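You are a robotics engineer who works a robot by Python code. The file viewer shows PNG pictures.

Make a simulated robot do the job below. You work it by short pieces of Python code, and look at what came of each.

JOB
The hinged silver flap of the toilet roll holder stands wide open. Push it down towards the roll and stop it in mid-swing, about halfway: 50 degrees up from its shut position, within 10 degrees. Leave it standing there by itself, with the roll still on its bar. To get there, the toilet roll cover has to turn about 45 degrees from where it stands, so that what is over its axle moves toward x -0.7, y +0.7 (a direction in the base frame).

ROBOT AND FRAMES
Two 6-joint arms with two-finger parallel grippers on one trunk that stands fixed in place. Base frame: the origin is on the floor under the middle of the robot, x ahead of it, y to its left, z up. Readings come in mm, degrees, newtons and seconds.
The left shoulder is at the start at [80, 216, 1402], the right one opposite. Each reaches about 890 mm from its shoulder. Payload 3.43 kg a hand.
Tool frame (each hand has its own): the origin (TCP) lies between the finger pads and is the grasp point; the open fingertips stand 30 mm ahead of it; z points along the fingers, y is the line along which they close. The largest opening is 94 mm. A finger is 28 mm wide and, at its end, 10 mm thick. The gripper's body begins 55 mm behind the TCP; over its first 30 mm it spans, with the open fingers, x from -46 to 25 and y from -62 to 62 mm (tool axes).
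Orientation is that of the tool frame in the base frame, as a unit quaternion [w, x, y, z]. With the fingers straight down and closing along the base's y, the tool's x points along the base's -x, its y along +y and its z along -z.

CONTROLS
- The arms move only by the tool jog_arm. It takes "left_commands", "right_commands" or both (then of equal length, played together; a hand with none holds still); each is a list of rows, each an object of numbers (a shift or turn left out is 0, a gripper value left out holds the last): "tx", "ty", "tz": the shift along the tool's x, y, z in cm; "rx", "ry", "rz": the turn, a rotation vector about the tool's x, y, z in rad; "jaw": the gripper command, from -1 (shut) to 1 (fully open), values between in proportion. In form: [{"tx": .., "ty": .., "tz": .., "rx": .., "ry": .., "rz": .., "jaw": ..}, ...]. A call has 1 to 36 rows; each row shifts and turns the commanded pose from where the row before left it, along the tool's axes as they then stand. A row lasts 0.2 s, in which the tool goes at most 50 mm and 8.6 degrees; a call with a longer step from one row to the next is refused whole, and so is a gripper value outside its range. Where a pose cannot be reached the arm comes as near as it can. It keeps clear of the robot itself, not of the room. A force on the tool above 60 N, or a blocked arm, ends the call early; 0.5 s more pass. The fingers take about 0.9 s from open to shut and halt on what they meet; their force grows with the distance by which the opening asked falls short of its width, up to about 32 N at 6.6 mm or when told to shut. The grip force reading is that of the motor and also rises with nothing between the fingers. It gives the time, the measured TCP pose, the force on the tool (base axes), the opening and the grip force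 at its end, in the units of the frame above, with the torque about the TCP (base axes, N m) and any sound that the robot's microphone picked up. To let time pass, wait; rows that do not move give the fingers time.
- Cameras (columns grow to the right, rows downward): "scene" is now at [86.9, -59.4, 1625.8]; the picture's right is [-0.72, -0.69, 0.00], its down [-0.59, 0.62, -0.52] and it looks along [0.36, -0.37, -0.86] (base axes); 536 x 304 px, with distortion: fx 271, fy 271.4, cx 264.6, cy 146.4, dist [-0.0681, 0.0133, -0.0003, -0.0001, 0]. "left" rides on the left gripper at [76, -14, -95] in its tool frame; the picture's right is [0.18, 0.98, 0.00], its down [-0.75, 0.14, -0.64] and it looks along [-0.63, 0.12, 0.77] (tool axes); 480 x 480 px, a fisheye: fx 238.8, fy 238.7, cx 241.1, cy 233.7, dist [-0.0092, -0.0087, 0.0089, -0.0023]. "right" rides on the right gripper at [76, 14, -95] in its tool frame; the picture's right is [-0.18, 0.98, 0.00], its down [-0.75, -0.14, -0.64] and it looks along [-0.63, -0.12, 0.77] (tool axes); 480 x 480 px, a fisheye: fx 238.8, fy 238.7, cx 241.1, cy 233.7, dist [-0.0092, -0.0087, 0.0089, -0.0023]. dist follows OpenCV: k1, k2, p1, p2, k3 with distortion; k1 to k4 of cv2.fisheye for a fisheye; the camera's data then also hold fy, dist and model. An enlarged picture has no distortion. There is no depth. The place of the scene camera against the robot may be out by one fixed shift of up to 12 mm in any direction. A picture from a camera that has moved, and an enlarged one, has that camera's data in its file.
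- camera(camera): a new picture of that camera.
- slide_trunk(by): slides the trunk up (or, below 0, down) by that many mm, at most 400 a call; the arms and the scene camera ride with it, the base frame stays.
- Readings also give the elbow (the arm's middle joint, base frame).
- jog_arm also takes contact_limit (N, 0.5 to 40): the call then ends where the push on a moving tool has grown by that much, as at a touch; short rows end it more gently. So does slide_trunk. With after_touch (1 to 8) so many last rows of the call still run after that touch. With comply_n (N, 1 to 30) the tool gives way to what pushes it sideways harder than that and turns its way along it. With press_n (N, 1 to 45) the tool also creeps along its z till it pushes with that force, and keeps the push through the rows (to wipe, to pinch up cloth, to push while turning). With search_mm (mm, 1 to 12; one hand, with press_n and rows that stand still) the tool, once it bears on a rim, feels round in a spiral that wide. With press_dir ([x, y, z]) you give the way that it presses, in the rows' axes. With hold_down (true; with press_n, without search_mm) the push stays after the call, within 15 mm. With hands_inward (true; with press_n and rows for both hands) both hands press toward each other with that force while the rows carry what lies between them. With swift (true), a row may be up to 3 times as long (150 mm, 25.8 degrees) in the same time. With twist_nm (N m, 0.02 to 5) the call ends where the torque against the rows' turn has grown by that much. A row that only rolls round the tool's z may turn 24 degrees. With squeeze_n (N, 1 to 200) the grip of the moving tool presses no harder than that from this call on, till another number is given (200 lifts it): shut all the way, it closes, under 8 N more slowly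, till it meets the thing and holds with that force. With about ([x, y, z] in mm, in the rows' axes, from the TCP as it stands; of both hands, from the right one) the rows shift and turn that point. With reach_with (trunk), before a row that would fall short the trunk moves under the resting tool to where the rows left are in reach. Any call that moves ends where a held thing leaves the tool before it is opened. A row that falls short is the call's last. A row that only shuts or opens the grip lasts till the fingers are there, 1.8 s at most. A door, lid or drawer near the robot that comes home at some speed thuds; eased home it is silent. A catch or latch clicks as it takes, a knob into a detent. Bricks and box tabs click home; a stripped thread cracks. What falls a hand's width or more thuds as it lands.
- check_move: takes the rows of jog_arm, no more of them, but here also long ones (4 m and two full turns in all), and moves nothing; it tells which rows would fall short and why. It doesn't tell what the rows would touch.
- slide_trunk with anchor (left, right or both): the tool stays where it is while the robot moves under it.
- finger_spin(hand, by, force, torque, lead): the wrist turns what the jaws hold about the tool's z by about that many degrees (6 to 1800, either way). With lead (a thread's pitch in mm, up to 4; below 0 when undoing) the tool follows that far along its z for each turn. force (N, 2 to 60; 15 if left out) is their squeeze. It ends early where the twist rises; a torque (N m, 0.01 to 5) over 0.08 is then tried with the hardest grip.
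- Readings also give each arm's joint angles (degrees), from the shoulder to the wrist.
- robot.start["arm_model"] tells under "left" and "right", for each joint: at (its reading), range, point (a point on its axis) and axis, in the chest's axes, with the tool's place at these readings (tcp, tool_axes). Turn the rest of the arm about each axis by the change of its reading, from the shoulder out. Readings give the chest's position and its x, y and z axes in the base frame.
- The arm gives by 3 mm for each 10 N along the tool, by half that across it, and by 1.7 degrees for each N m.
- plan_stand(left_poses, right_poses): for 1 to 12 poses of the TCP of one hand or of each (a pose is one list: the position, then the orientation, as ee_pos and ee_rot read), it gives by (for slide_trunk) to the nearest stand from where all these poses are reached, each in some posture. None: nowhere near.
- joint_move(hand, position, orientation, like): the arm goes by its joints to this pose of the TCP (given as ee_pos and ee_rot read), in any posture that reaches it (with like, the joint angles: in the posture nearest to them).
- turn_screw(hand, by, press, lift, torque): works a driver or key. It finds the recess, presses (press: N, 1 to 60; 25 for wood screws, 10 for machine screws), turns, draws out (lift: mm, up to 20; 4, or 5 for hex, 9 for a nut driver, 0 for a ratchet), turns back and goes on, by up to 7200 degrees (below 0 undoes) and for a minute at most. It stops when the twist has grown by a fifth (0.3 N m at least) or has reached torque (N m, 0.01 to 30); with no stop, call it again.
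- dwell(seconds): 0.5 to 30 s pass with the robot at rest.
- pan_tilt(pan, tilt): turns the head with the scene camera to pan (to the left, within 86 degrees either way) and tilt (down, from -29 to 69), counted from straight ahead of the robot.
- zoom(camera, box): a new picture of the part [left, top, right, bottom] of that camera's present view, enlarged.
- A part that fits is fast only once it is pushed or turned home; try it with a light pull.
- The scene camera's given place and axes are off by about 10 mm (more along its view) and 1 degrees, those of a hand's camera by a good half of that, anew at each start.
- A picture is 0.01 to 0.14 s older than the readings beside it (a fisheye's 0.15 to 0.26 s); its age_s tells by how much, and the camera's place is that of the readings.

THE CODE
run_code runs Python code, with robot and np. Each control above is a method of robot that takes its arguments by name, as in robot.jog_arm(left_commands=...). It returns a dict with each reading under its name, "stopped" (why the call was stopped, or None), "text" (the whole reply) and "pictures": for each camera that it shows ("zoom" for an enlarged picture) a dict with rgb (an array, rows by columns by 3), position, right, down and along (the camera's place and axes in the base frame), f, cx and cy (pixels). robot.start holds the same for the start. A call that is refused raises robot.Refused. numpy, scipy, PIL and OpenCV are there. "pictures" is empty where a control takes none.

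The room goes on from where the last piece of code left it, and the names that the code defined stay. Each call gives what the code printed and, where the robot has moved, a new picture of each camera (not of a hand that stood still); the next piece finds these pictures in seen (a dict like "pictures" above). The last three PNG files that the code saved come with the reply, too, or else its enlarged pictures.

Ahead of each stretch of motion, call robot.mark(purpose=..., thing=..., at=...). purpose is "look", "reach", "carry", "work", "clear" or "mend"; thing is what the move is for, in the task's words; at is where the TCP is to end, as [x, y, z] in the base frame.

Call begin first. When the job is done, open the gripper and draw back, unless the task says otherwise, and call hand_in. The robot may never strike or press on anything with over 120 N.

Request:
begin()

```text
The code runs in /workdir/runs/start0.
t: 0.0
left_ee_pos: [458.5, -42.2, 966.1]
left_ee_rot: [0.0, 0.0, 1.0, 0.0]
left_contact_force: [-0.2, 0.0, 0.1]
left_torque: [-0.02, 0.0, -0.01]
left_opening: 94.1
left_grasp_force: 0.0
left_joint angles: [-34.3, 19.3, 0.0, 95.6, 0.0, -114.9, 34.3]
left_elbow: [206.2, 131.9, 1071.1]
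right_ee_pos: [452.5, -476.7, 930.4]
right_ee_rot: [0.0, 0.0, 1.0, 0.001]
right_contact_force: [0.2, 0.3, 0.0]
right_torque: [-0.04, 0.02, -0.02]
right_opening: 94.0
right_grasp_force: 0.1
right_joint angles: [35.0, 17.2, 0.0, 91.8, 0.0, -109.0, -35.0]
right_elbow: [195.5, -296.6, 1066.5]
trunk travel left (down, up): [-734.0, 106.0]
chest position: [0.5, 0.8, 1402.1]
chest axes: [[1.0, 0.0, -0.0002], [0.0, 1.0, 0.0001], [0.0002, -0.0001, 1.0]]
head pan, tilt: [-46.3, 58.9]
at 0 s; pictures: scene, right, left
```

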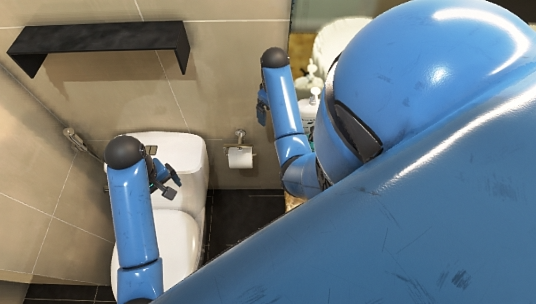

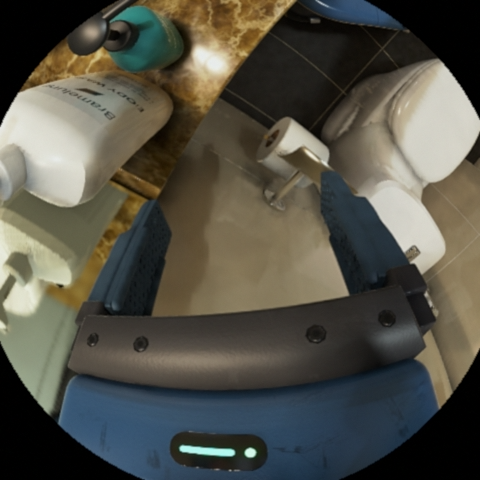

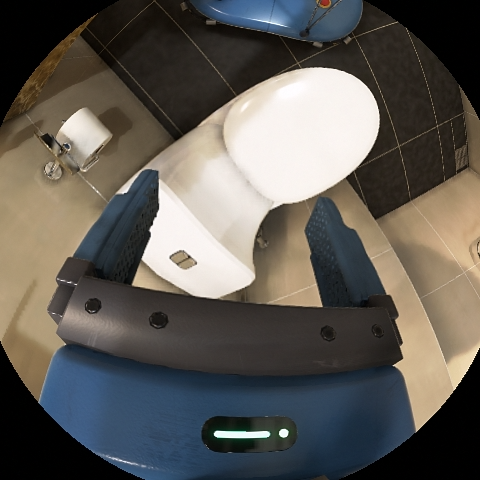

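```python
from PIL import Image
import json
print(robot.start.keys())
for k,v in robot.start['pictures'].items():
    print(k,{a:b for a,b in v.items() if a!='rgb'})
print(json.dumps(robot.start['arm_model'],default=lambda x: np.array(x).tolist()))
zs=robot.zoom(camera='scene',box=[210,120,270,180])
zl=robot.zoom(camera='left',box=[25,95,125,195])
zr=robot.zoom(camera='right',box=[245,110,345,220])
for z in (zs,zl,zr):
    v=z['pictures']['zoom'];print(v['rgb'].shape,{a:b for a,b in v.items() if a!='rgb'})
```

```text
dict_keys(['stopped', 'text', 't', 'left_ee_pos', 'left_ee_rot', 'left_contact_force', 'left_torque', 'left_opening', 'left_grasp_force', 'left_joint angles', 'left_elbow', 'right_ee_pos', 'right_ee_rot', 'right_contact_force', 'right_torque', 'right_opening', 'right_grasp_force', 'right_joint angles', 'right_elbow', 'trunk travel left (down, up)', 'chest position', 'chest axes', 'head pan, tilt', 'pictures', 'arm_model'])
scene {'position': array([  86.9,  -59.4, 1625.8]), 'right': array([-7.232e-01, -6.907e-01,  1.000e-04]), 'down': array([-0.5915,  0.6194, -0.5162]), 'along': array([ 0.3565, -0.3734, -0.8565]), 'f': 271.0, 'cx': 264.6, 'cy': 146.4, 'fy': 271.4, 'dist': array([-0.0681,  0.0133, -0.0003, -0.0001,  0.    ]), 'model': 'radial', 'age_s': 0.026}
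right {'position': array([ 376.6, -463.6, 1025.8]), 'right': array([ 1.844e-01,  9.828e-01, -1.000e-04]), 'down': array([ 0.7531, -0.1412,  0.6426]), 'along': array([ 0.6316, -0.1185, -0.7663]), 'f': 238.8, 'cx': 241.1, 'cy': 233.7, 'fy': 238.7, 'dist': array([-0.0092, -0.0087,  0.0089, -0.0023]), 'model': 'fisheye', 'age_s': 0.229}
left {'position': array([ 382.1,  -57.7, 1061.7]), 'right': array([-0.1844,  0.9828,  0.0012]), 'down': array([0.7535, 0.1407, 0.6423]), 'along': array([ 0.6311,  0.1193, -0.7665]), 'f': 238.8, 'cx': 241.1, 'cy': 233.7, 'fy': 238.7, 'dist': array([-0.0092, -0.0087,  0.0089, -0.0023]), 'model': 'fisheye', 'age_s': 0.252}
{"left": {"at": [-34.27, 19.29, 0.0, 95.58, 0.0, -114.86, 34.27], "range": [[-107.0, 107.0], [-66.0, 124.0], [0.0, 0.0], [2.0, 147.0], [-164.0, 164.0], [-115.0, 115.0], [-172.0, 172.0]], "point": [[79.7, 215.8, 102.1], [79.7, 215.8, 0.2], [109.4, 195.6, -102.4], [207.6, 128.7, -329.6], [296.6, 68.0, -320.5], [458.5, -42.3, -229.6], [458.5, -42.3, -299.6]], "axis": [[-0.0002, 0.0001, 1.0], [-0.5631, -0.8264, 0.0], [0.0, 0.0, 0.0], [-0.5631, -0.8264, 0.0], [-0.7497, 0.5109, -0.4207], [-0.5631, -0.8264, -0.0001], [-0.0002, 0.0001, 1.0]], "slides": [false, false, false, false, false, false, false], "tcp": [458.6, -42.3, -434.6], "tool_axes": [[-1.0, 0.0, -0.0002], [0.0, 1.0, -0.0001], [0.0002, -0.0001, -1.0]]}, "right": {"at": [35.01, 17.21, 0.0, 91.82, 0.0, -109.03, -35.01], "range": [[-107.0, 107.0], [-66.0, 124.0], [0.0, 0.0], [2.0, 147.0], [-164.0, 164.0], [-115.0, 115.0], [-172.0, 172.0]], "point": [[79.7, -215.5, 102.1], [79.7, -215.5, 0.3], [106.1, -233.9, -103.6], [196.6, -297.3, -335.0], [285.1, -359.3, -336.8], [452.3, -476.4, -266.4], [452.3, -476.5, -336.4]], "axis": [[0.0002, -0.0001, -1.0], [-0.5737, -0.8191, 0.0], [0.0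, 0.0, 0.0], [-0.5737, -0.8191, 0.0], [0.7743, -0.5423, 0.3262], [-0.5737, -0.8191, 0.0], [0.0002, -0.0002, -1.0]], "slides": [false, false, false, false, false, false, false], "tcp": [452.4, -476.5, -471.4], "tool_axes": [[-1.0, 0.0, -0.0002], [0.0, 1.0, -0.0002], [0.0002, -0.0002, -1.0]]}}
(306, 536, 3) {'position': array([  86.9,  -59.4, 1625.8]), 'right': array([-7.232e-01, -6.907e-01,  1.000e-04]), 'down': array([-0.5915,  0.6194, -0.5162]), 'along': array([ 0.3565, -0.3734, -0.8565]), 'f': 1379.8, 'cx': 393.6, 'cy': 134.7, 'age_s': 0.026}
(480, 480, 3) {'position': array([ 382.1,  -57.7, 1061.7]), 'right': array([-0.1844,  0.9828,  0.0012]), 'down': array([0.7535, 0.1407, 0.6423]), 'along': array([ 0.6311,  0.1193, -0.7665]), 'f': 446.5, 'cx': 718.9, 'cy': 510.6, 'age_s': 0.252}
(480, 480, 3) {'position': array([ 376.6, -463.6, 1025.8]), 'right': array([ 1.844e-01,  9.828e-01, -1.000e-04]), 'down': array([ 0.7531, -0.1412,  0.6426]), 'along': array([ 0.6316, -0.1185, -0.7663]), 'f': 853.9, 'cx': 10.6, 'cy': 528.9, 'age_s': 0.229}
at 0 s; pictures: 002_zoom.png, 003_zoom.png, 004_zoom.png
```

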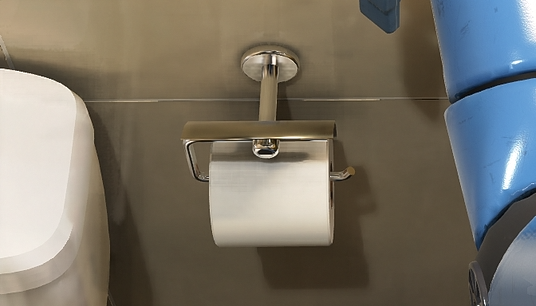

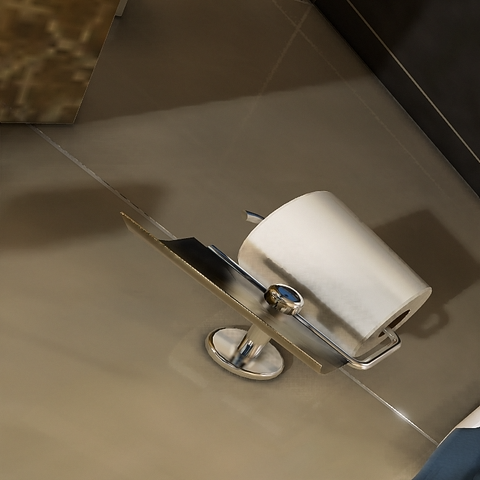

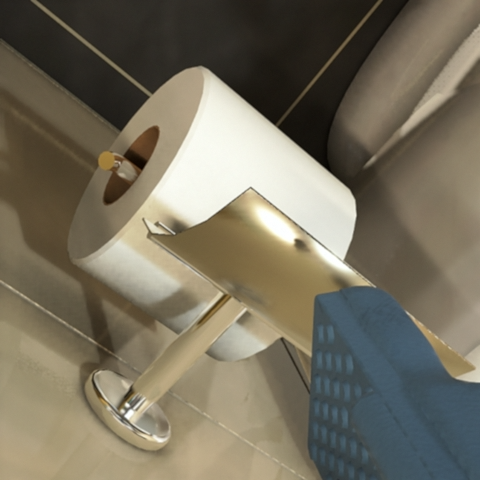

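```python
import cv2
zs2=robot.zoom(camera='scene',box=[218,125,262,172])['pictures']['zoom']
zl2=robot.zoom(camera='left',box=[25,105,115,195])['pictures']['zoom']
zr2=robot.zoom(camera='right',box=[255,120,350,215])['pictures']['zoom']
def save(p,name,s=2,crop=None,grid=True):
    im=p['rgb']
    x0,y0=0,0
    if crop: x0,y0,x1,y1=crop; im=im[y0:y1,x0:x1]
    im=cv2.resize(im,None,fx=s,fy=s,interpolation=cv2.INTER_CUBIC).copy()
    Image.fromarray(im).save(name)
save(zs2,'a.png',3,(100,0,440,304));save(zl2,'b.png',2);save(zr2,'c.png',2)
for v in (zs2,zl2,zr2): print(v['rgb'].shape,v['f'],v['cx'],v['cy'])
```

```text
(306, 536, 3) 1764.0 428.3 139.1
(480, 480, 3) 497.1 773.8 515.5
(480, 480, 3) 989.1 -56.2 557.4
at 0 s; pictures: a.png, b.png, c.png
```

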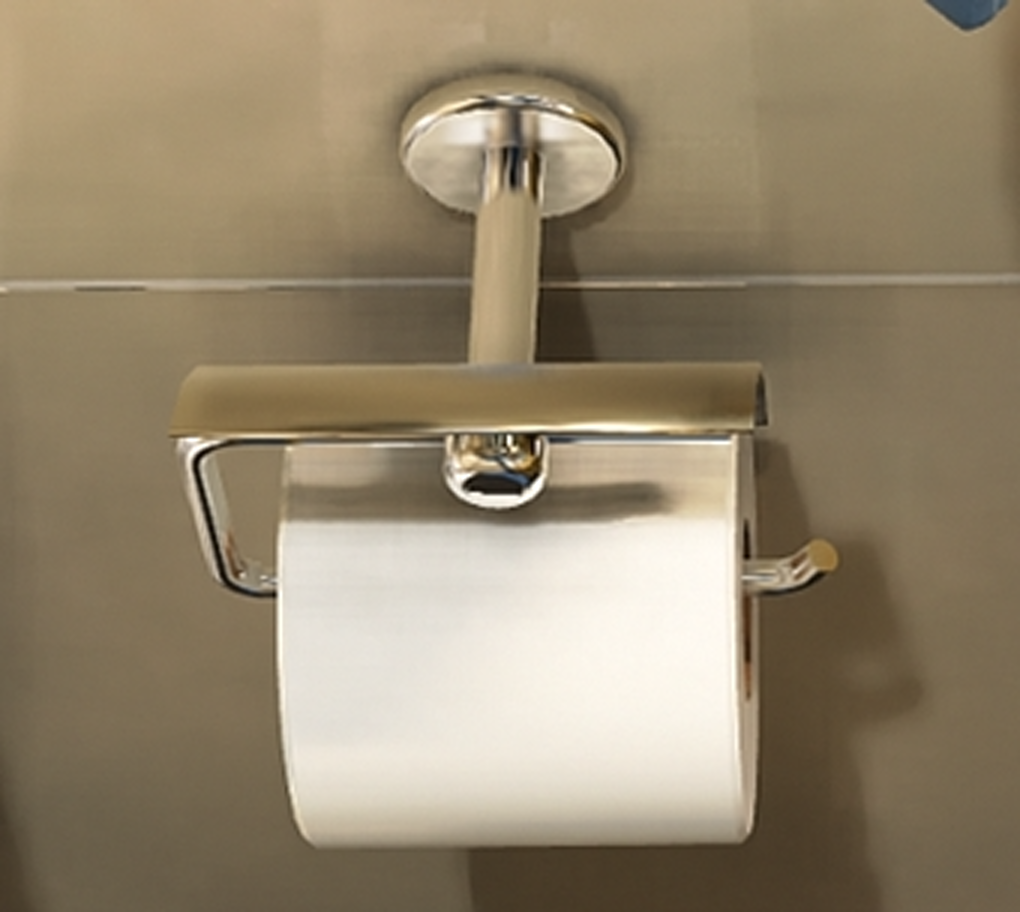

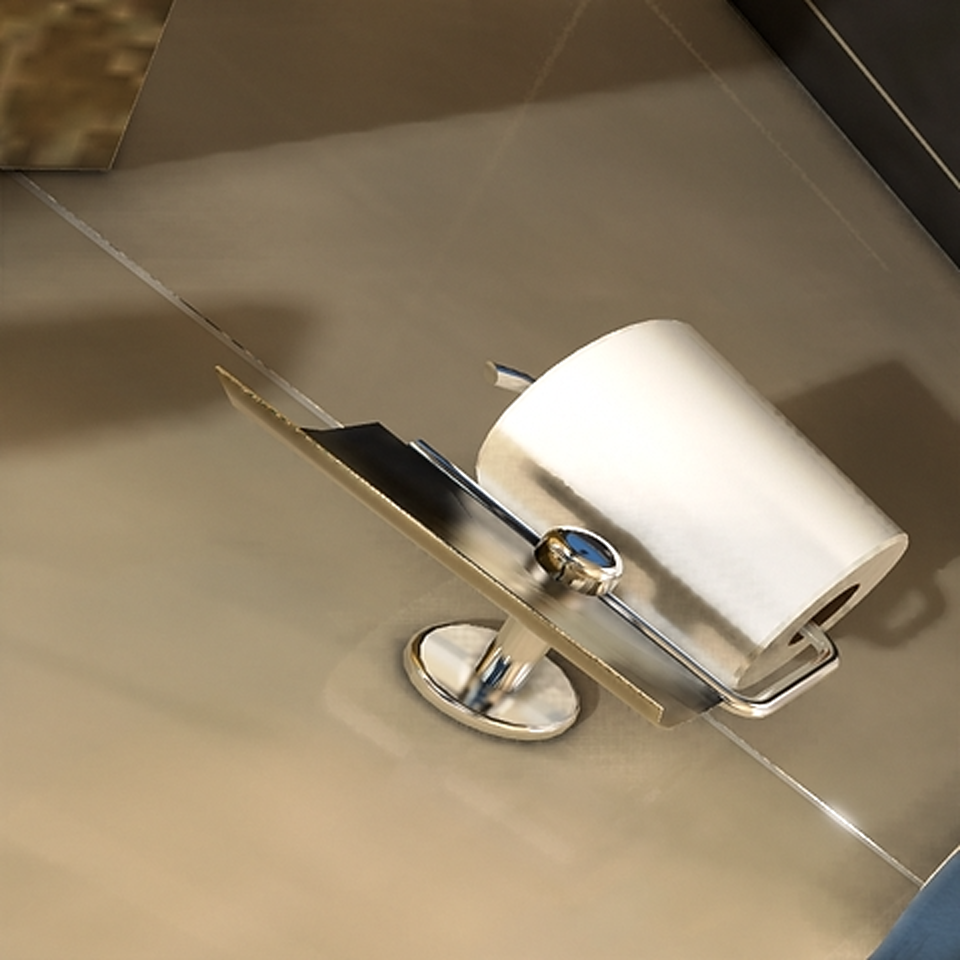

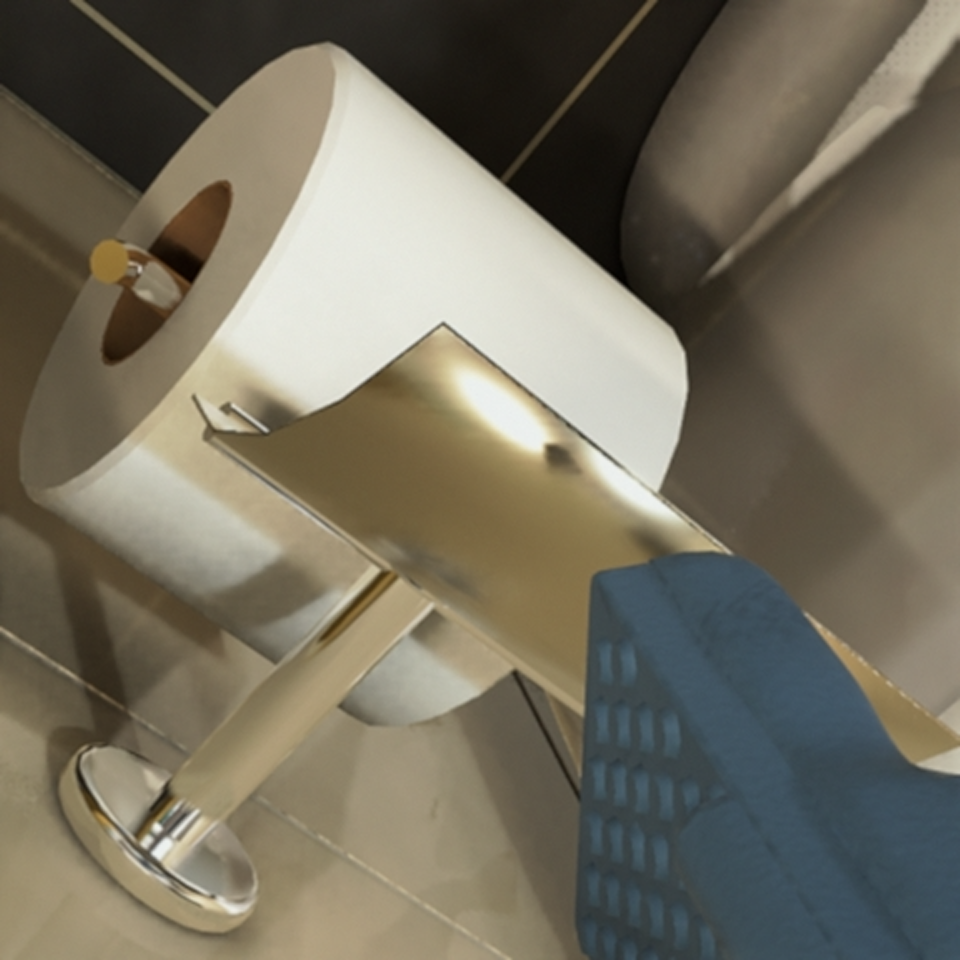

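```python
np.set_printoptions(precision=1,suppress=True)
def ray(p,u,v,s=1,off=(0,0)):
    u=(u+0.5)/s-0.5+off[0]; v=(v+0.5)/s-0.5+off[1]
    d=p['along']+p['right']*(u-p['cx'])/p['f']+p['down']*(v-p['cy'])/p['f']
    return np.array(p['position']),d/np.linalg.norm(d)
def tri(rs):
    A=np.zeros((3,3));b=np.zeros(3)
    for o,d in rs:
        M=np.eye(3)-np.outer(d,d);A+=M;b+=M@o
    x=np.linalg.solve(A,b)
    return x,np.array([np.linalg.norm(np.cross(x-o,d)) for o,d in rs])
S=lambda u,v:ray(zs2,u,v,3,(100,0));L=lambda u,v:ray(zl2,u,v,2);R_=lambda u,v:ray(zr2,u,v,2)
print('tip',tri([S(823,556),L(490,374),R_(109,261)]),tri([L(490,374),R_(109,261)]))
print('TR',tri([S(755,431),L(218,367),R_(444,323)]),tri([L(218,367),R_(444,323)]))
print('TL',tri([S(168,436),L(661,709)]))
print('rod end',tri([L(414,445),R_(226,408)]))
print('plate',tri([S(513,163),L(490,685),R_(165,835)]))
print('knob',tri([S(496,480),L(587,548)]))
```

```text
tip (array([ 506.9, -445. ,  613.6]), array([5.3, 3.3, 2.4])) (array([ 506.4, -442.9,  611.3]), array([0., 0.]))
TR (array([ 483.1, -406.4,  742.2]), array([4.9, 3.2, 2.3])) (array([ 482.8, -403.9,  740.4]), array([0.3, 0.3]))
TL (array([ 575.9, -337.8,  722.1]), array([1.7, 1.7]))
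rod end (array([ 517.4, -428. ,  670.2]), array([0.2, 0.2]))
plate (array([ 606.7, -449.3,  666.6]), array([4.1, 2.3, 2.1]))
knob (array([ 552.9, -399.1,  653.7]), array([3.2, 3.2]))
at 0 s; pictures: none, as the robot has not moved
```

```python
def onplane(r,n,c):
    o,d=r;n=np.array(n,float);return o+d*(c-o@n)/(d@n)
Z=np.array([0,0,1.])
TR=tri([L(218,367),R_(444,323)])[0]
TL=onplane(L(661,709),Z,TR[2]);print(TR,TL,np.linalg.norm(TL-TR),np.degrees(np.arctan2(*(TL-TR)[[1,0]])))
def hd(r1,r2,z=600):
    a=onplane(r1,Z,z);b=onplane(r2,Z,z);return np.degrees(np.arctan2(*(b-a)[[1,0]]))
print('R top edge',hd(R_(444,323),R_(955,737)))
print('L grout',hd(L(20,177),L(922,885)))
print('R grout',hd(R_(0,630),R_(505,957)))
print('S grout',hd(S(1019,277),S(0,290)))
print('S top',hd(S(755,431),S(168,436)))
print('L rod',hd(L(414,445),L(722,700)))
z1=robot.zoom(camera='right',box=[268,145,306,172])['pictures']['zoom']
z2=robot.zoom(camera='left',box=[30,120,70,160])['pictures']['zoom']
save(z1,'a.png',2);save(z2,'b.png',2)
```

```text
[ 482.8 -403.9  740.4] [ 563.6 -322.2  740.4] 114.90858564174901 45.309755130294484
R top edge 44.669561552034224
L grout 45.295383699275725
R grout 45.023074657646546
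S grout 44.55417044978988
S top 44.2557610100818
L rod 43.64649951724693
at 0 s; pictures: a.png, b.png
```

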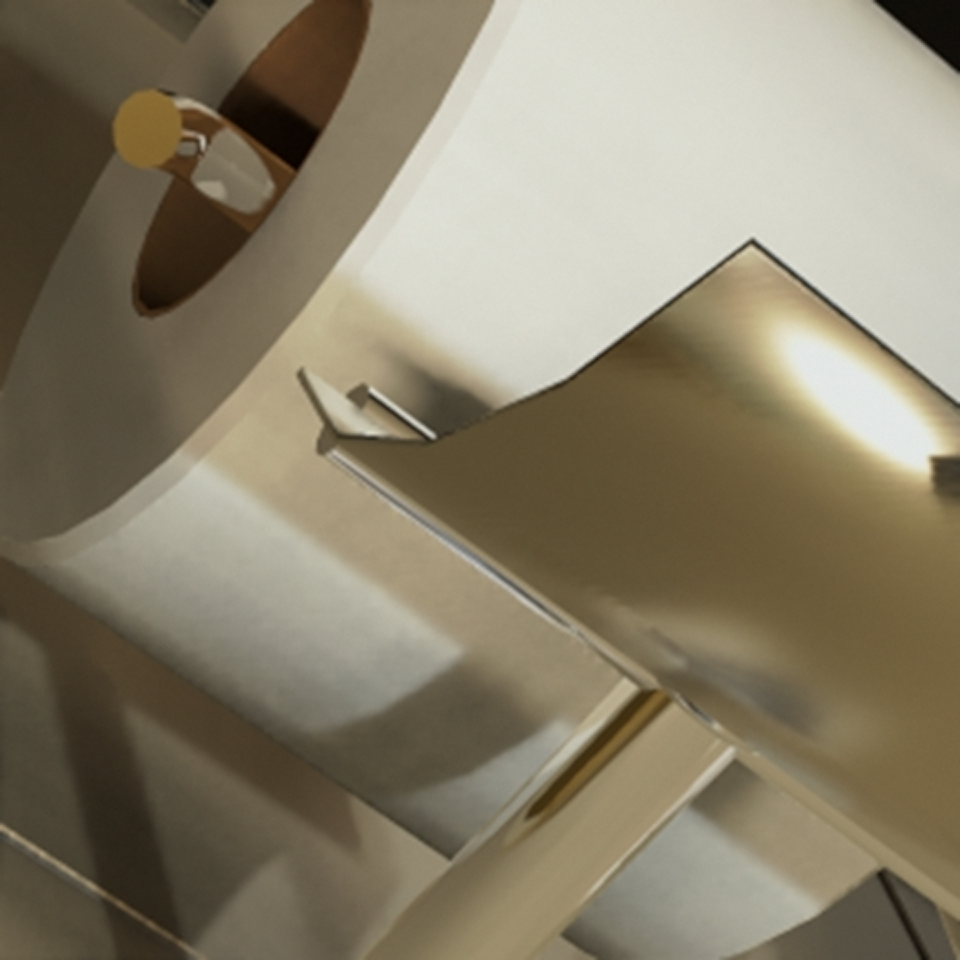

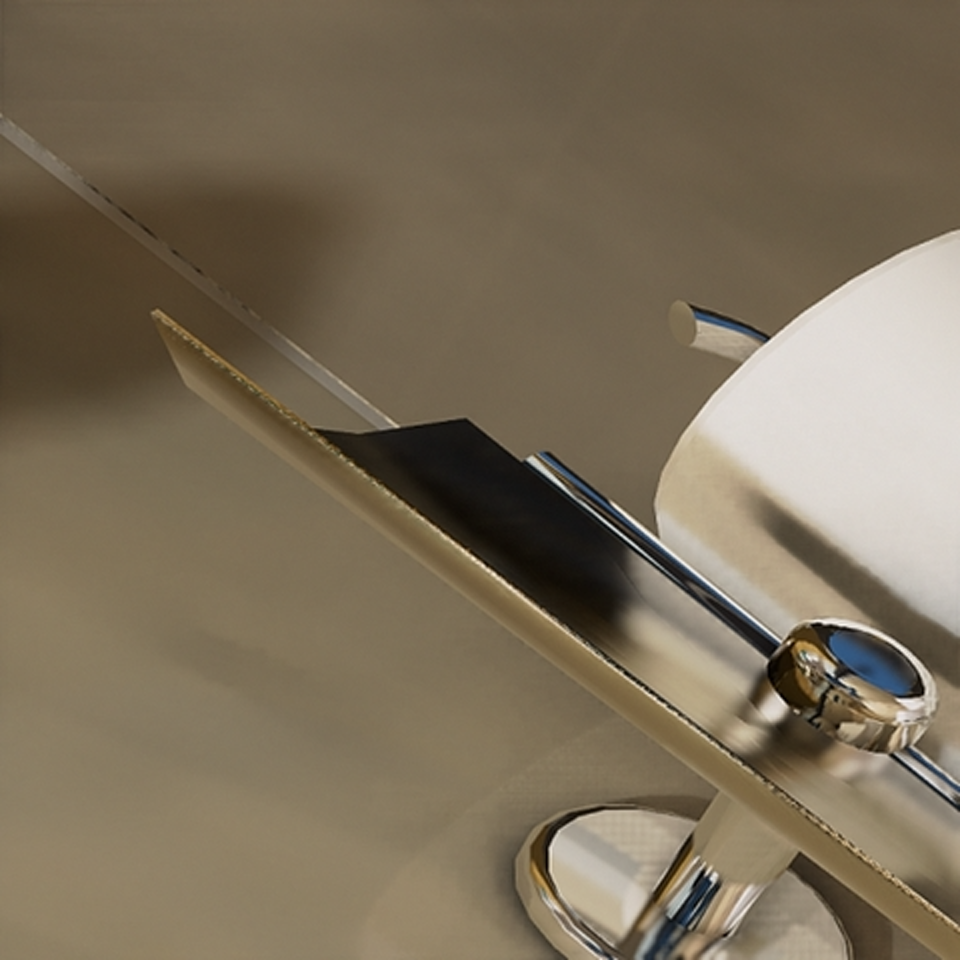

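```python
A=np.array([1,1,0])/2**.5; N=np.array([-1,1,0])/2**.5
loc=lambda p:np.array([p@A,p@N,p[2]])
W=lambda a,n,z:A*a+N*n+Z*z
aR=TR@A
print('TR',loc(TR),'TL',loc(TL))
for uv in [(752,241),(566,381),(432,441),(338,435),(301,370),(322,442),(362,393)]:
    print('R',uv,loc(onplane(ray(z1,*uv,2),A,aR)))
for uv in [(153,312),(186,385),(315,429),(358,434),(466,418)]:
    print('L',uv,loc(onplane(ray(z2,*uv,2),A,aR)))
x,e=tri([ray(z1,301,370,2),ray(z2,466,418,2)]);print('bottom corner',loc(x),e)
x,e=tri([ray(z1,360,393,2),ray(z2,537,457,2)]);print('rod end',loc(x),e)
x,e=tri([ray(z1,340,420,2),ray(z2,530,462,2)]);print('rod end centre?',loc(x),e)
x,e=tri([ray(z1,148,128,2),ray(z2,682,323,2)]);print('tip',loc(x),e)
x,e=tri([L(490,685),R_(160,840)]);print('plate',loc(x),e)
# grout line in the n-z plane
def tri2(rs):
    M=[];b=[]
    for o,d in rs:
        o=loc(o)[1:];d=loc(d)[1:];nn=np.array([-d[1],d[0]]);nn/=np.linalg.norm(nn);M.append(nn);b.append(nn@o)
    M=np.array(M);b=np.array(b);x=np.linalg.lstsq(M,b,rcond=None)[0];return x,M@x-b
print('grout',tri2([L(20,177),L(922,885),R_(0,630),R_(505,957)]))
for k in ('left','right'): print(k,loc(np.array(robot.start[k+'_ee_pos'])), loc(robot.start['pictures'][k]['position']))
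s1=robot.zoom(camera='scene',box=[130,30,370,230])['pictures']['zoom']
save(s1,'a.png',2)
save(robot.start['pictures']['right'],'b.png',2);save(robot.start['pictures']['left'],'c.png',2)
```

```text
TR [  55.8 -627.   740.4] TL [ 170.7 -626.3  740.4]
R (752, 241) [  55.8 -627.2  740.8]
R (566, 381) [  55.8 -645.4  729.5]
R (432, 441) [  55.8 -658.7  714.1]
R (338, 435) [  55.8 -667.4  693.7]
R (301, 370) [  55.8 -669.   673.3]
R (322, 442) [  55.8 -669.3  691.4]
R (362, 393) [  55.8 -663.6  691.6]
L (153, 312) [  55.8 -626.4  741.2]
L (186, 385) [  55.8 -644.4  730.5]
L (315, 429) [  55.8 -661.4  704.2]
L (358, 434) [  55.8 -665.1  695.4]
L (466, 418) [  55.8 -666.4  675. ]
bottom corner [  55.3 -668.6  673.3] [0.6 0.6]
rod end [  63.1 -668.   669.8] [0.2 0.2]
rod end centre? [  62.9 -670.8  669.6] [0.8 0.8]
tip [  44.9 -671.   611.3] [0.3 0.3]
plate [ 113.4 -747.4  665.1] [0.6 0.6]
grout (array([-753.8,  596. ]), array([ 0.7, -0.7,  0. , -0. ]))
left [ 294.4 -354.   966.1] [ 229.4 -311.  1061.7]
right [ -17.1 -657.   930.4] [ -61.5 -594.1 1025.8]
at 0 s; pictures: a.png, b.png, c.png
```

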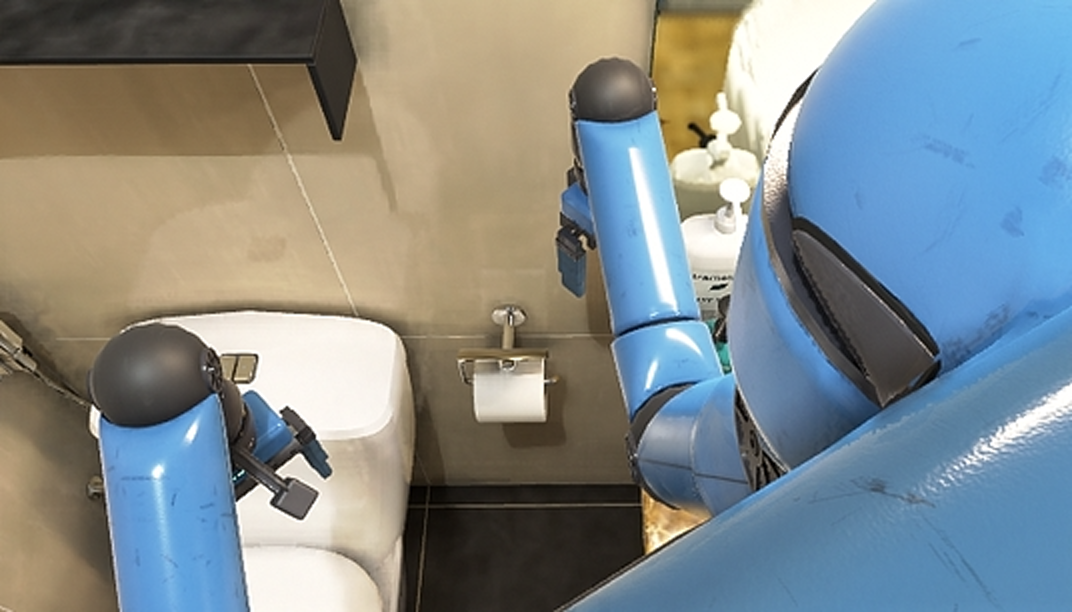

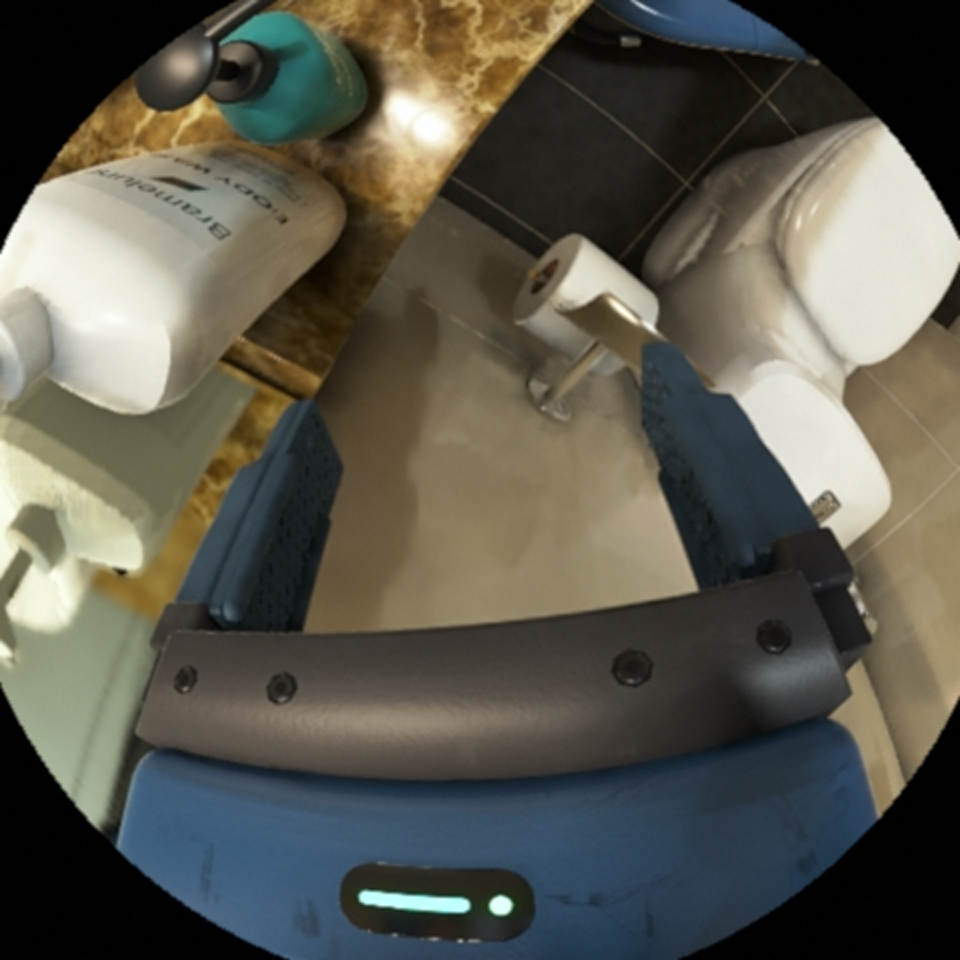

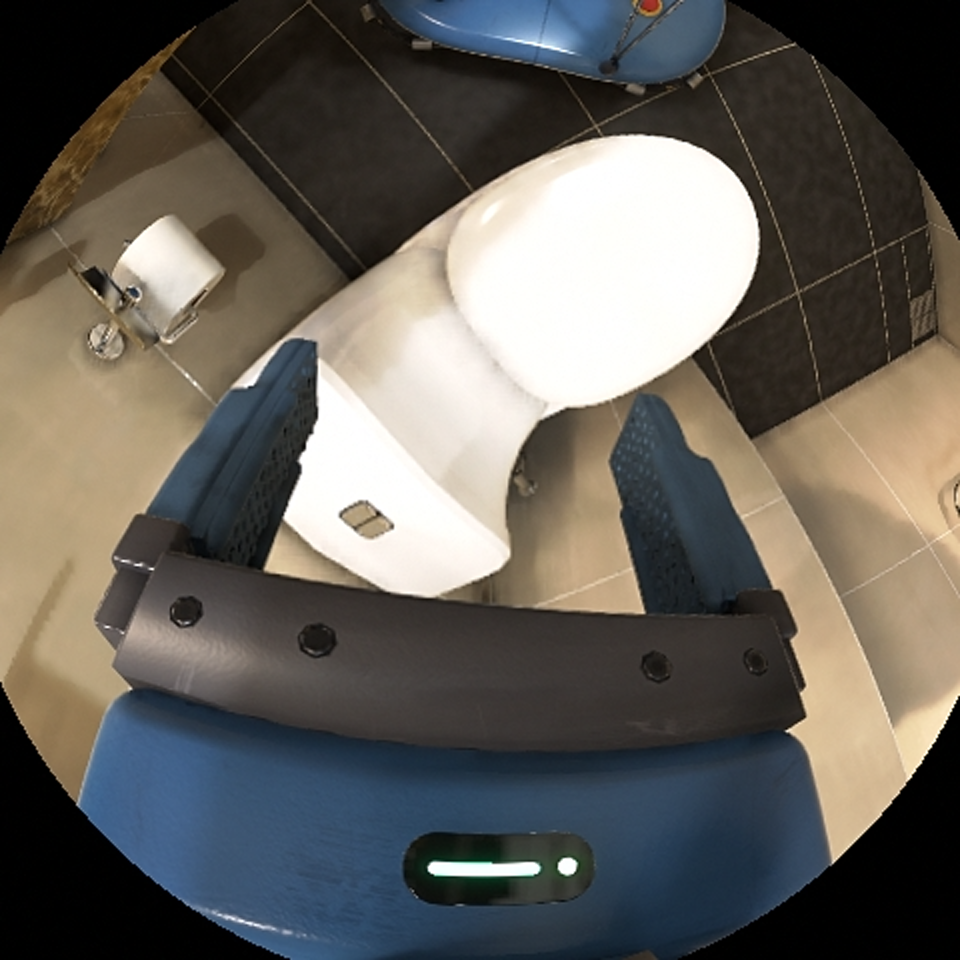

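```python
from scipy.spatial.transform import Rotation as Rot, Slerp
def fray(p,u,v,s=2):
    u=(u+0.5)/s-0.5;v=(v+0.5)/s-0.5
    K=np.array([[p['f'],0,p['cx']],[0,p['fy'],p['cy']],[0,0,1]])
    x,y=cv2.fisheye.undistortPoints(np.array([[[u,v]]],float),K,np.array(p['dist'],float))[0,0]
    d=p['along']+p['right']*x+p['down']*y
    return np.array(p['position']),d/np.linalg.norm(d)
def q2R(q): return Rot.from_quat([q[1],q[2],q[3],q[0]])
pr=robot.start['pictures']['right'];pl=robot.start['pictures']['left']
P0=np.array(robot.start['right_ee_pos']);R0=q2R(robot.start['right_ee_rot'])
ty=R0.apply([0,1,0])
for uv in [(644,345),(640,415),(662,470),(668,342)]:
    print('+',uv,R0.inv().apply(onplane(fray(pr,*uv),ty,P0@ty+47)-P0))
for uv in [(312,400),(343,468),(330,515)]:
    print('-',uv,R0.inv().apply(onplane(fray(pr,*uv),ty,P0@ty-47)-P0))
print('counter corner at wall',loc(onplane(fray(pr,322,385),N,-754)))
print('tank', loc(onplane(ray(s1,395,330,2),N,-740)))
def toolR(t):
    t=np.radians(t);z=-N*np.sin(t)-Z*np.cos(t);x=N*np.cos(t)-Z*np.sin(t)
    return Rot.from_matrix(np.c_[x,np.cross(z,x),z])
def rows(P,R,poses,jaws=None):
    out=[]
    for i,(p,r) in enumerate(poses):
        t=R.inv().apply(p-P)/10;rv=(R.inv()*r).as_rotvec()
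        d=dict(tx=t[0],ty=t[1],tz=t[2],rx=rv[0],ry=rv[1],rz=rv[2]);d={k:float(v) for k,v in d.items()}
        if jaws is not None:d['jaw']=float(jaws[i])
        out.append(d);P,R=p,r
    return out
RT=toolR(15)
Pa=W(113,-640,785)
sl=Slerp([0,1],Rot.concatenate([R0,RT]))
n=10;poses=[]
l0=loc(P0);la=loc(Pa);lc=np.array([100,-645,900])
for i in range(1,n+1):
    s=i/n;s=s*s*(3-2*s)
    poses.append((W(*((1-s)**2*l0+2*s*(1-s)*lc+s*s*la)),sl(s)))
print(robot.check_move(right_commands=rows(P0,R0,poses,[-1]*n))['text'])
```

```text
+ (644, 345) [15.2 47.  21.3]
+ (640, 415) [-11.7  47.   25.8]
+ (662, 470) [-13.4  47.    1. ]
+ (668, 342) [25.9 47.   0.8]
- (312, 400) [ 18.2 -47.   15.3]
- (343, 468) [ -7.5 -47.   15.5]
- (330, 515) [ -8.7 -47.   -4. ]
counter corner at wall [ -63.7 -754.   796. ]
tank [ 271.9 -740.   655.6]
every row is in reach
at 0 s; pictures: scene
```

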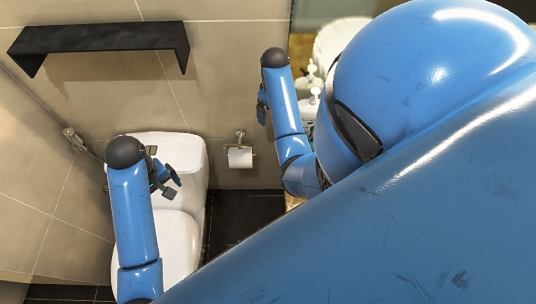

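```python
Pa=W(113,-655,783);la=loc(Pa);lc=np.array([100,-655,900]);poses=[]
for i in range(1,n+1):
    s=i/n;s=s*s*(3-2*s)
    poses.append((W(*((1-s)**2*l0+2*s*(1-s)*lc+s*s*la)),sl(s)))
robot.mark(purpose='reach',thing='silver flap of the toilet roll holder',at=Pa.tolist())
r=robot.jog_arm(right_commands=rows(P0,R0,poses,[-1]*n))
print(r['text']);print(loc(np.array(r['right_ee_pos'])))
```

```text
t: 2.4
left_ee_pos: [458.6, -42.2, 965.8]
left_ee_rot: [0.0, 0.0, 1.0, 0.0]
left_contact_force: [-0.3, -0.3, -0.4]
left_torque: [-0.02, -0.02, 0.01]
left_opening: 94.1
left_grasp_force: 0.0
left_joint angles: [-34.3, 19.3, 0.0, 95.5, 0.0, -114.8, 34.3]
left_elbow: [207.1, 127.7, 1072.5]
right_ee_pos: [543.5, -382.3, 781.9]
right_ee_rot: [0.121, 0.381, 0.915, -0.054]
right_contact_force: [0.4, 0.4, -0.9]
right_torque: [-0.01, -0.03, -0.01]
right_opening: 0.0
right_grasp_force: 21.8
right_joint angles: [16.8, 16.3, 0.0, 64.9, -8.0, -68.1, 30.5]
right_elbow: [211.8, -255.9, 1062.9]
right joints allow a turn about the tool's z of: [140.0, -200.0]
trunk travel left (down, up): [-734.0, 106.0]
chest position: [0.5, 0.9, 1402.1]
chest axes: [[1.0, 0.0, -0.0002], [0.0, 1.0, 0.0], [0.0002, 0.0, 1.0]]
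head pan, tilt: [-46.3, 58.9]
[ 114.  -654.6  781.9]
at 2 s; pictures: scene, right
```

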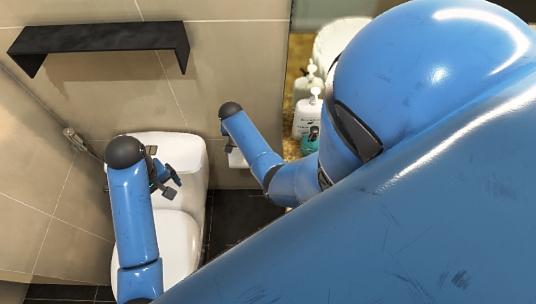

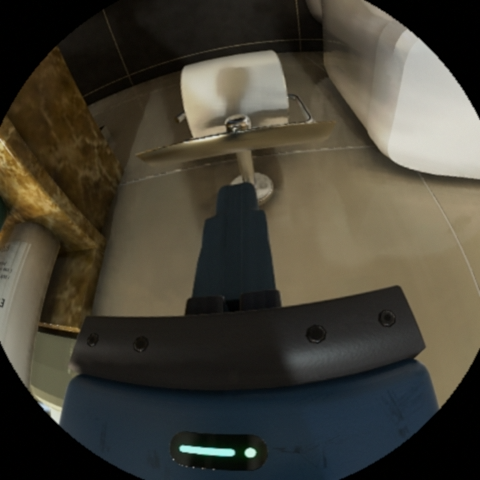

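```python
def proj(p,X):
    d=X-p['position'];return np.array([p['cx']+p['f']*(d@p['right'])/(d@p['along']),p['cy']+p['f']*(d@p['down'])/(d@p['along'])])
z3=robot.zoom(camera='right',box=[125,30,350,255])['pictures']['zoom']
z4=robot.zoom(camera='left',box=[5,105,115,215])['pictures']['zoom']
def over(p,pts,name,s=2):
    im=cv2.resize(p['rgb'],None,fx=s,fy=s,interpolation=cv2.INTER_CUBIC).copy()
    for X in pts:
        u=(proj(p,X)+.5)*s-.5;cv2.circle(im,(int(round(u[0])),int(round(u[1]))),3,(255,0,0),-1)
    Image.fromarray(im).save(name)
P=np.array(r['right_ee_pos']);Rr=q2R(r['right_ee_rot'])
pts=[TR,TL,W(63,-670,669.6),W(44.9,-671,611.3),W(113.4,-747.4,665.1)]+[P+Rr.apply([x,y,30]) for x in(-14,14) for y in (-10,10)]
over(z3,pts,'a.png');over(z4,pts,'b.png')
```

```text
at 2 s; pictures: a.png, b.png
```

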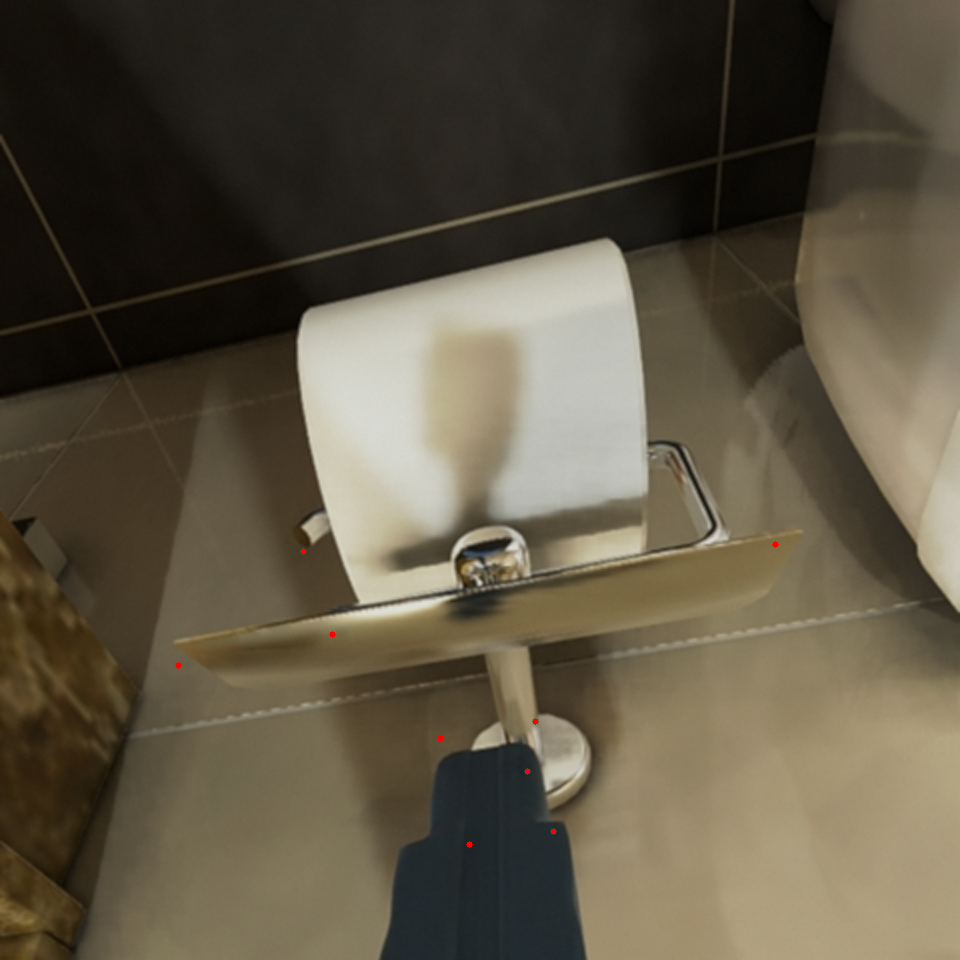

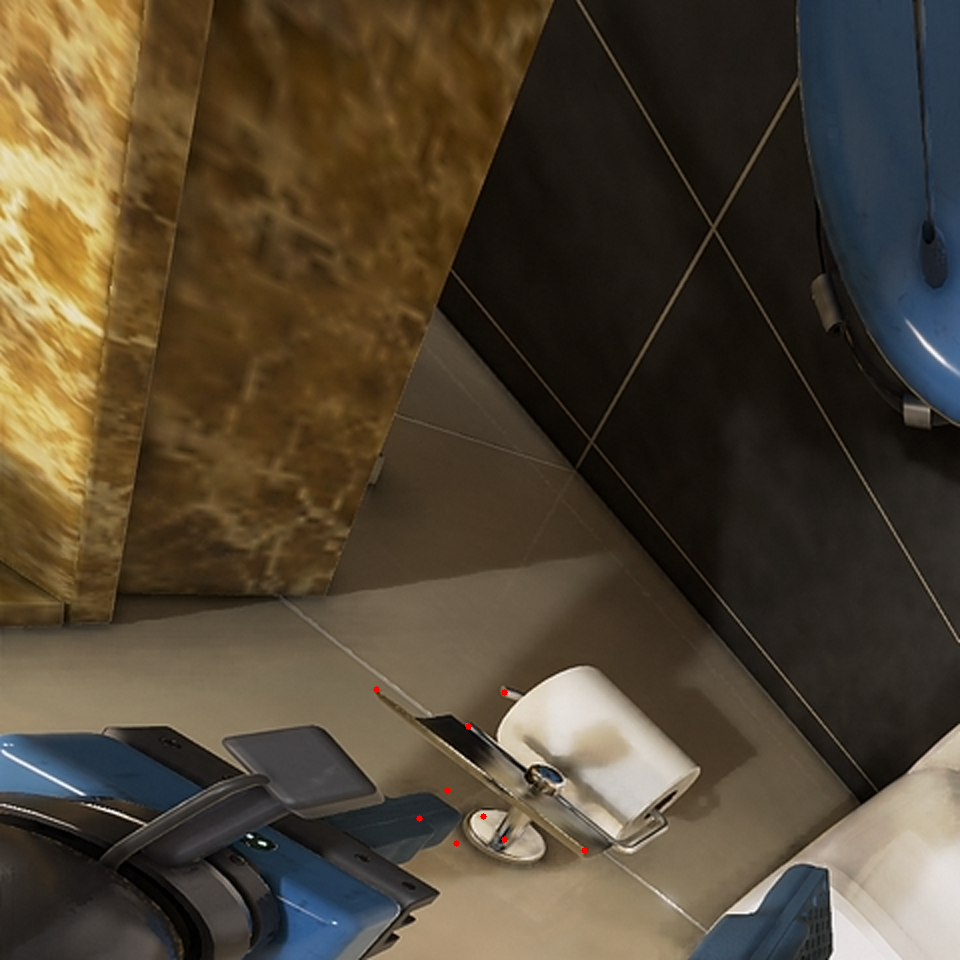

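```python
z5=robot.zoom(camera='left',box=[20,125,85,190])['pictures']['zoom']
over(z5,pts,'a.png')
z6=robot.zoom(camera='right',box=[170,90,290,230])['pictures']['zoom']
over(z6,[],'b.png')
```

```text
at 2 s; pictures: a.png, b.png
```

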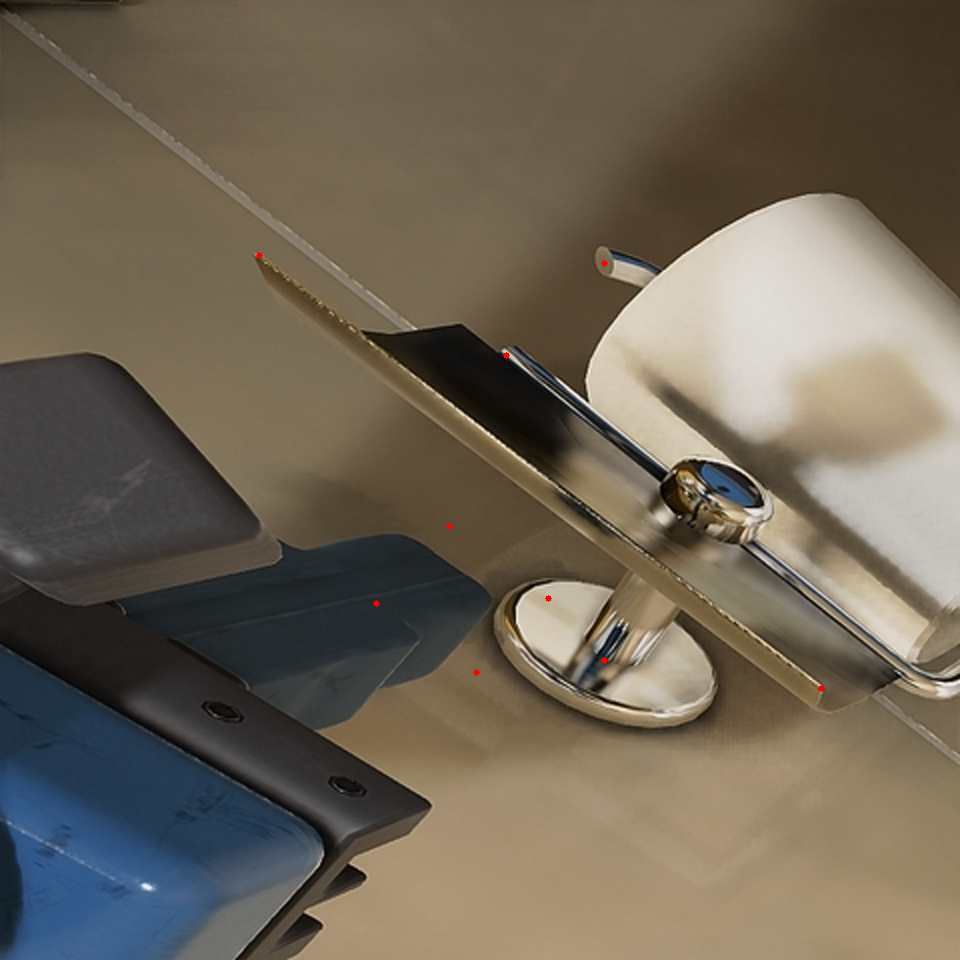

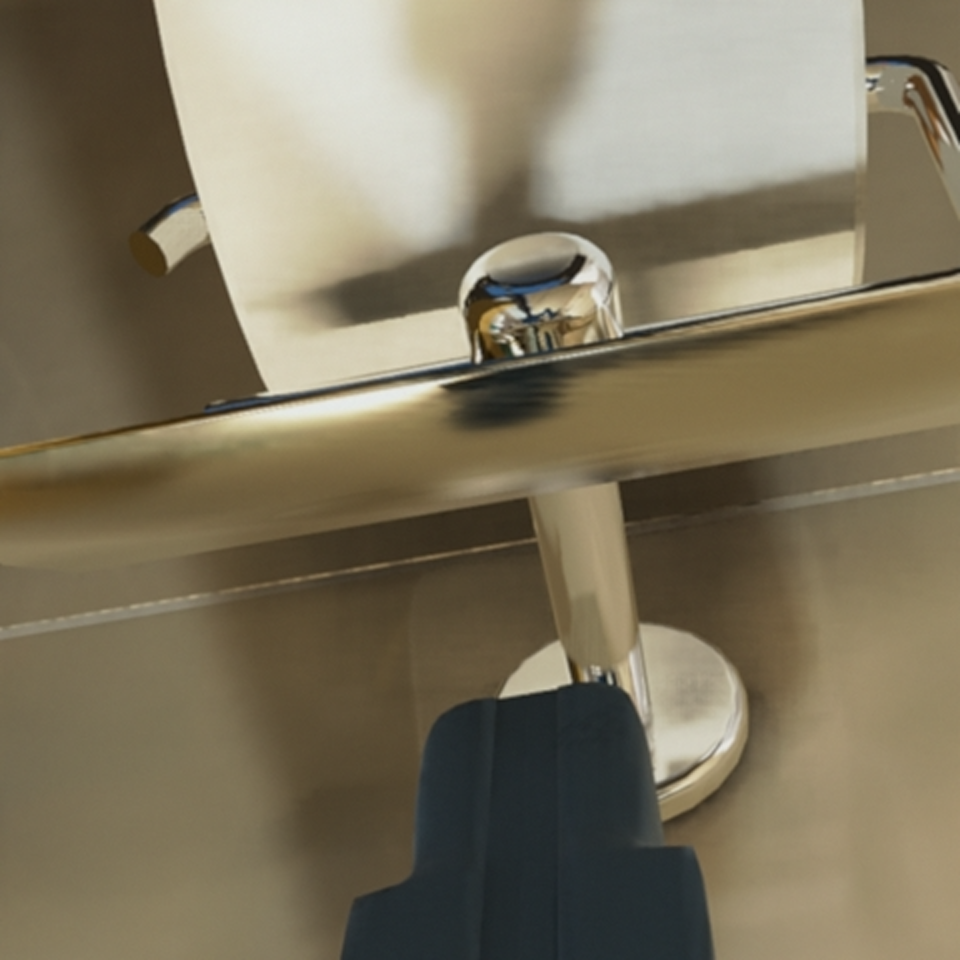

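```python
from scipy.optimize import least_squares
obs=[]
def ob(name,cam,p,u,v,s=2,off=(0,0),w=1):
    obs.append((name,cam,p,ray(p,u,v,s,off)[1],w))
so=dict(s=3,off=(100,0))
ob('tip',2,zs2,823,556,**so);ob('tip',0,z2,682,323);ob('tip',1,z1,148,128);ob('tip',1,z6,148,254)
ob('TR',2,zs2,755,431,**so);ob('TR',0,z2,154,312);ob('TR',1,z1,752,241);ob('TR',1,z3,174,641)
ob('TL',2,zs2,168,436,**so);ob('TL',0,zl2,661,709);ob('TL',1,z3,803,531)
ob('rod',0,z2,535,458,w=.5);ob('rod',1,z1,358,396,w=.3);ob('rod',1,z6,208,410,w=.3)
ob('BC',0,z2,466,418);ob('BC',1,z1,301,370)
ob('V1',0,z2,186,385,w=.5);ob('V1',1,z1,566,381);ob('V1',1,z3,229,686,w=.3)
ob('fing',0,z5,457,570,w=.5);ob('fing',1,z6,527,694,w=.5)
ob('floorX',0,z4,713,228,w=.7);ob('floorX',1,z3,92,312,w=.7)
names=['tip','TR','TL','rod','BC','V1','fing','floorX']
def cray(c,p,d):
    M=np.c_[p['right'],p['down'],p['along']]
    return p['position']+M@c[:3],Rot.from_rotvec(M@c[3:]).apply(d)
def solve(names):
    x0=np.r_[np.zeros(18),np.concatenate([tri([(o[2]['position'],o[3]) for o in obs if o[0]==k])[0] for k in names])]
    def res(x):
        C=x[:18].reshape(3,6);X=dict(zip(names,x[18:].reshape(-1,3)));o_=[]
        for k,c,p,d,w in obs:
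            if k not in X: continue
            o,dd=cray(C[c],p,d);v=X[k]-o;D=np.linalg.norm(v);o_+=list(w*np.cross(v,dd)/(0.3+0.0008*D))
        for c,(a,b) in zip(C,[(3.5,.006),(3.5,.006),(8,.01)]):o_+=list(c[:3]/a)+list(c[3:]/b)
        o_.append((X['TR'][2]-X['TL'][2])/.3)
        if 'floorX' in X:o_.append(X['floorX'][2]/3)
        o_.append(Rr.inv().apply(X['fing']-P)[1]/1)
        return np.array(o_)
    s=least_squares(res,x0,x_scale=np.r_[np.tile([1,1,1,.002,.002,.002],3),np.ones(len(x0)-18)])
    C=s.x[:18].reshape(3,6);X=dict(zip(names,s.x[18:].reshape(-1,3)))
    print('cost',s.cost);print(np.c_[C[:,:3],np.degrees(C[:,3:])])
    for k in X:print(k,loc(X[k]))
    print('finger in tool',Rr.inv().apply(X['fing']-P))
    return C,X
C,X=solve(names[:-1]);C,X=solve(names)
```

```text
cost 7.257083546541976
[[ 1.7  2.5  1.8 -0.2  0.   0.1]
 [ 0.9  1.5  6.1  0.1  0.6 -0.2]
 [-3.9  2.2 -4.4 -0.3 -0.2 -0.1]]
tip [  49.7 -671.2  611.6]
TR [  59.8 -627.9  739.2]
TL [ 175.3 -629.2  739.3]
rod [  67.7 -668.4  669.6]
BC [  59.9 -669.1  672.9]
V1 [  59.5 -646.   729.2]
fing [ 114.  -656.2  751.4]
finger in tool [ 6.5  0.2 29.9]
cost 1538.8858506279623
[[-27.7 -17.8  10.5  -5.2  -4.5  -7.3]
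 [ 16.5  78.3  12.7   4.3  -1.8  -0.1]
 [ -6.2 -26.9  28.3   1.7  -0.9   0.8]]
tip [  62.6 -688.7  715.6]
TR [  72.  -659.3  811.7]
TL [ 169.9 -662.7  811. ]
rod [  79.2 -688.7  763.3]
BC [  70.4 -692.1  765.4]
V1 [  72.9 -673.7  807.6]
fing [ 115.6 -687.   819.5]
floorX [-305.9 -658.2  -18.9]
finger in tool [-41.1   1.5 -27.8]
at 2 s; pictures: none, as the robot has not moved
```

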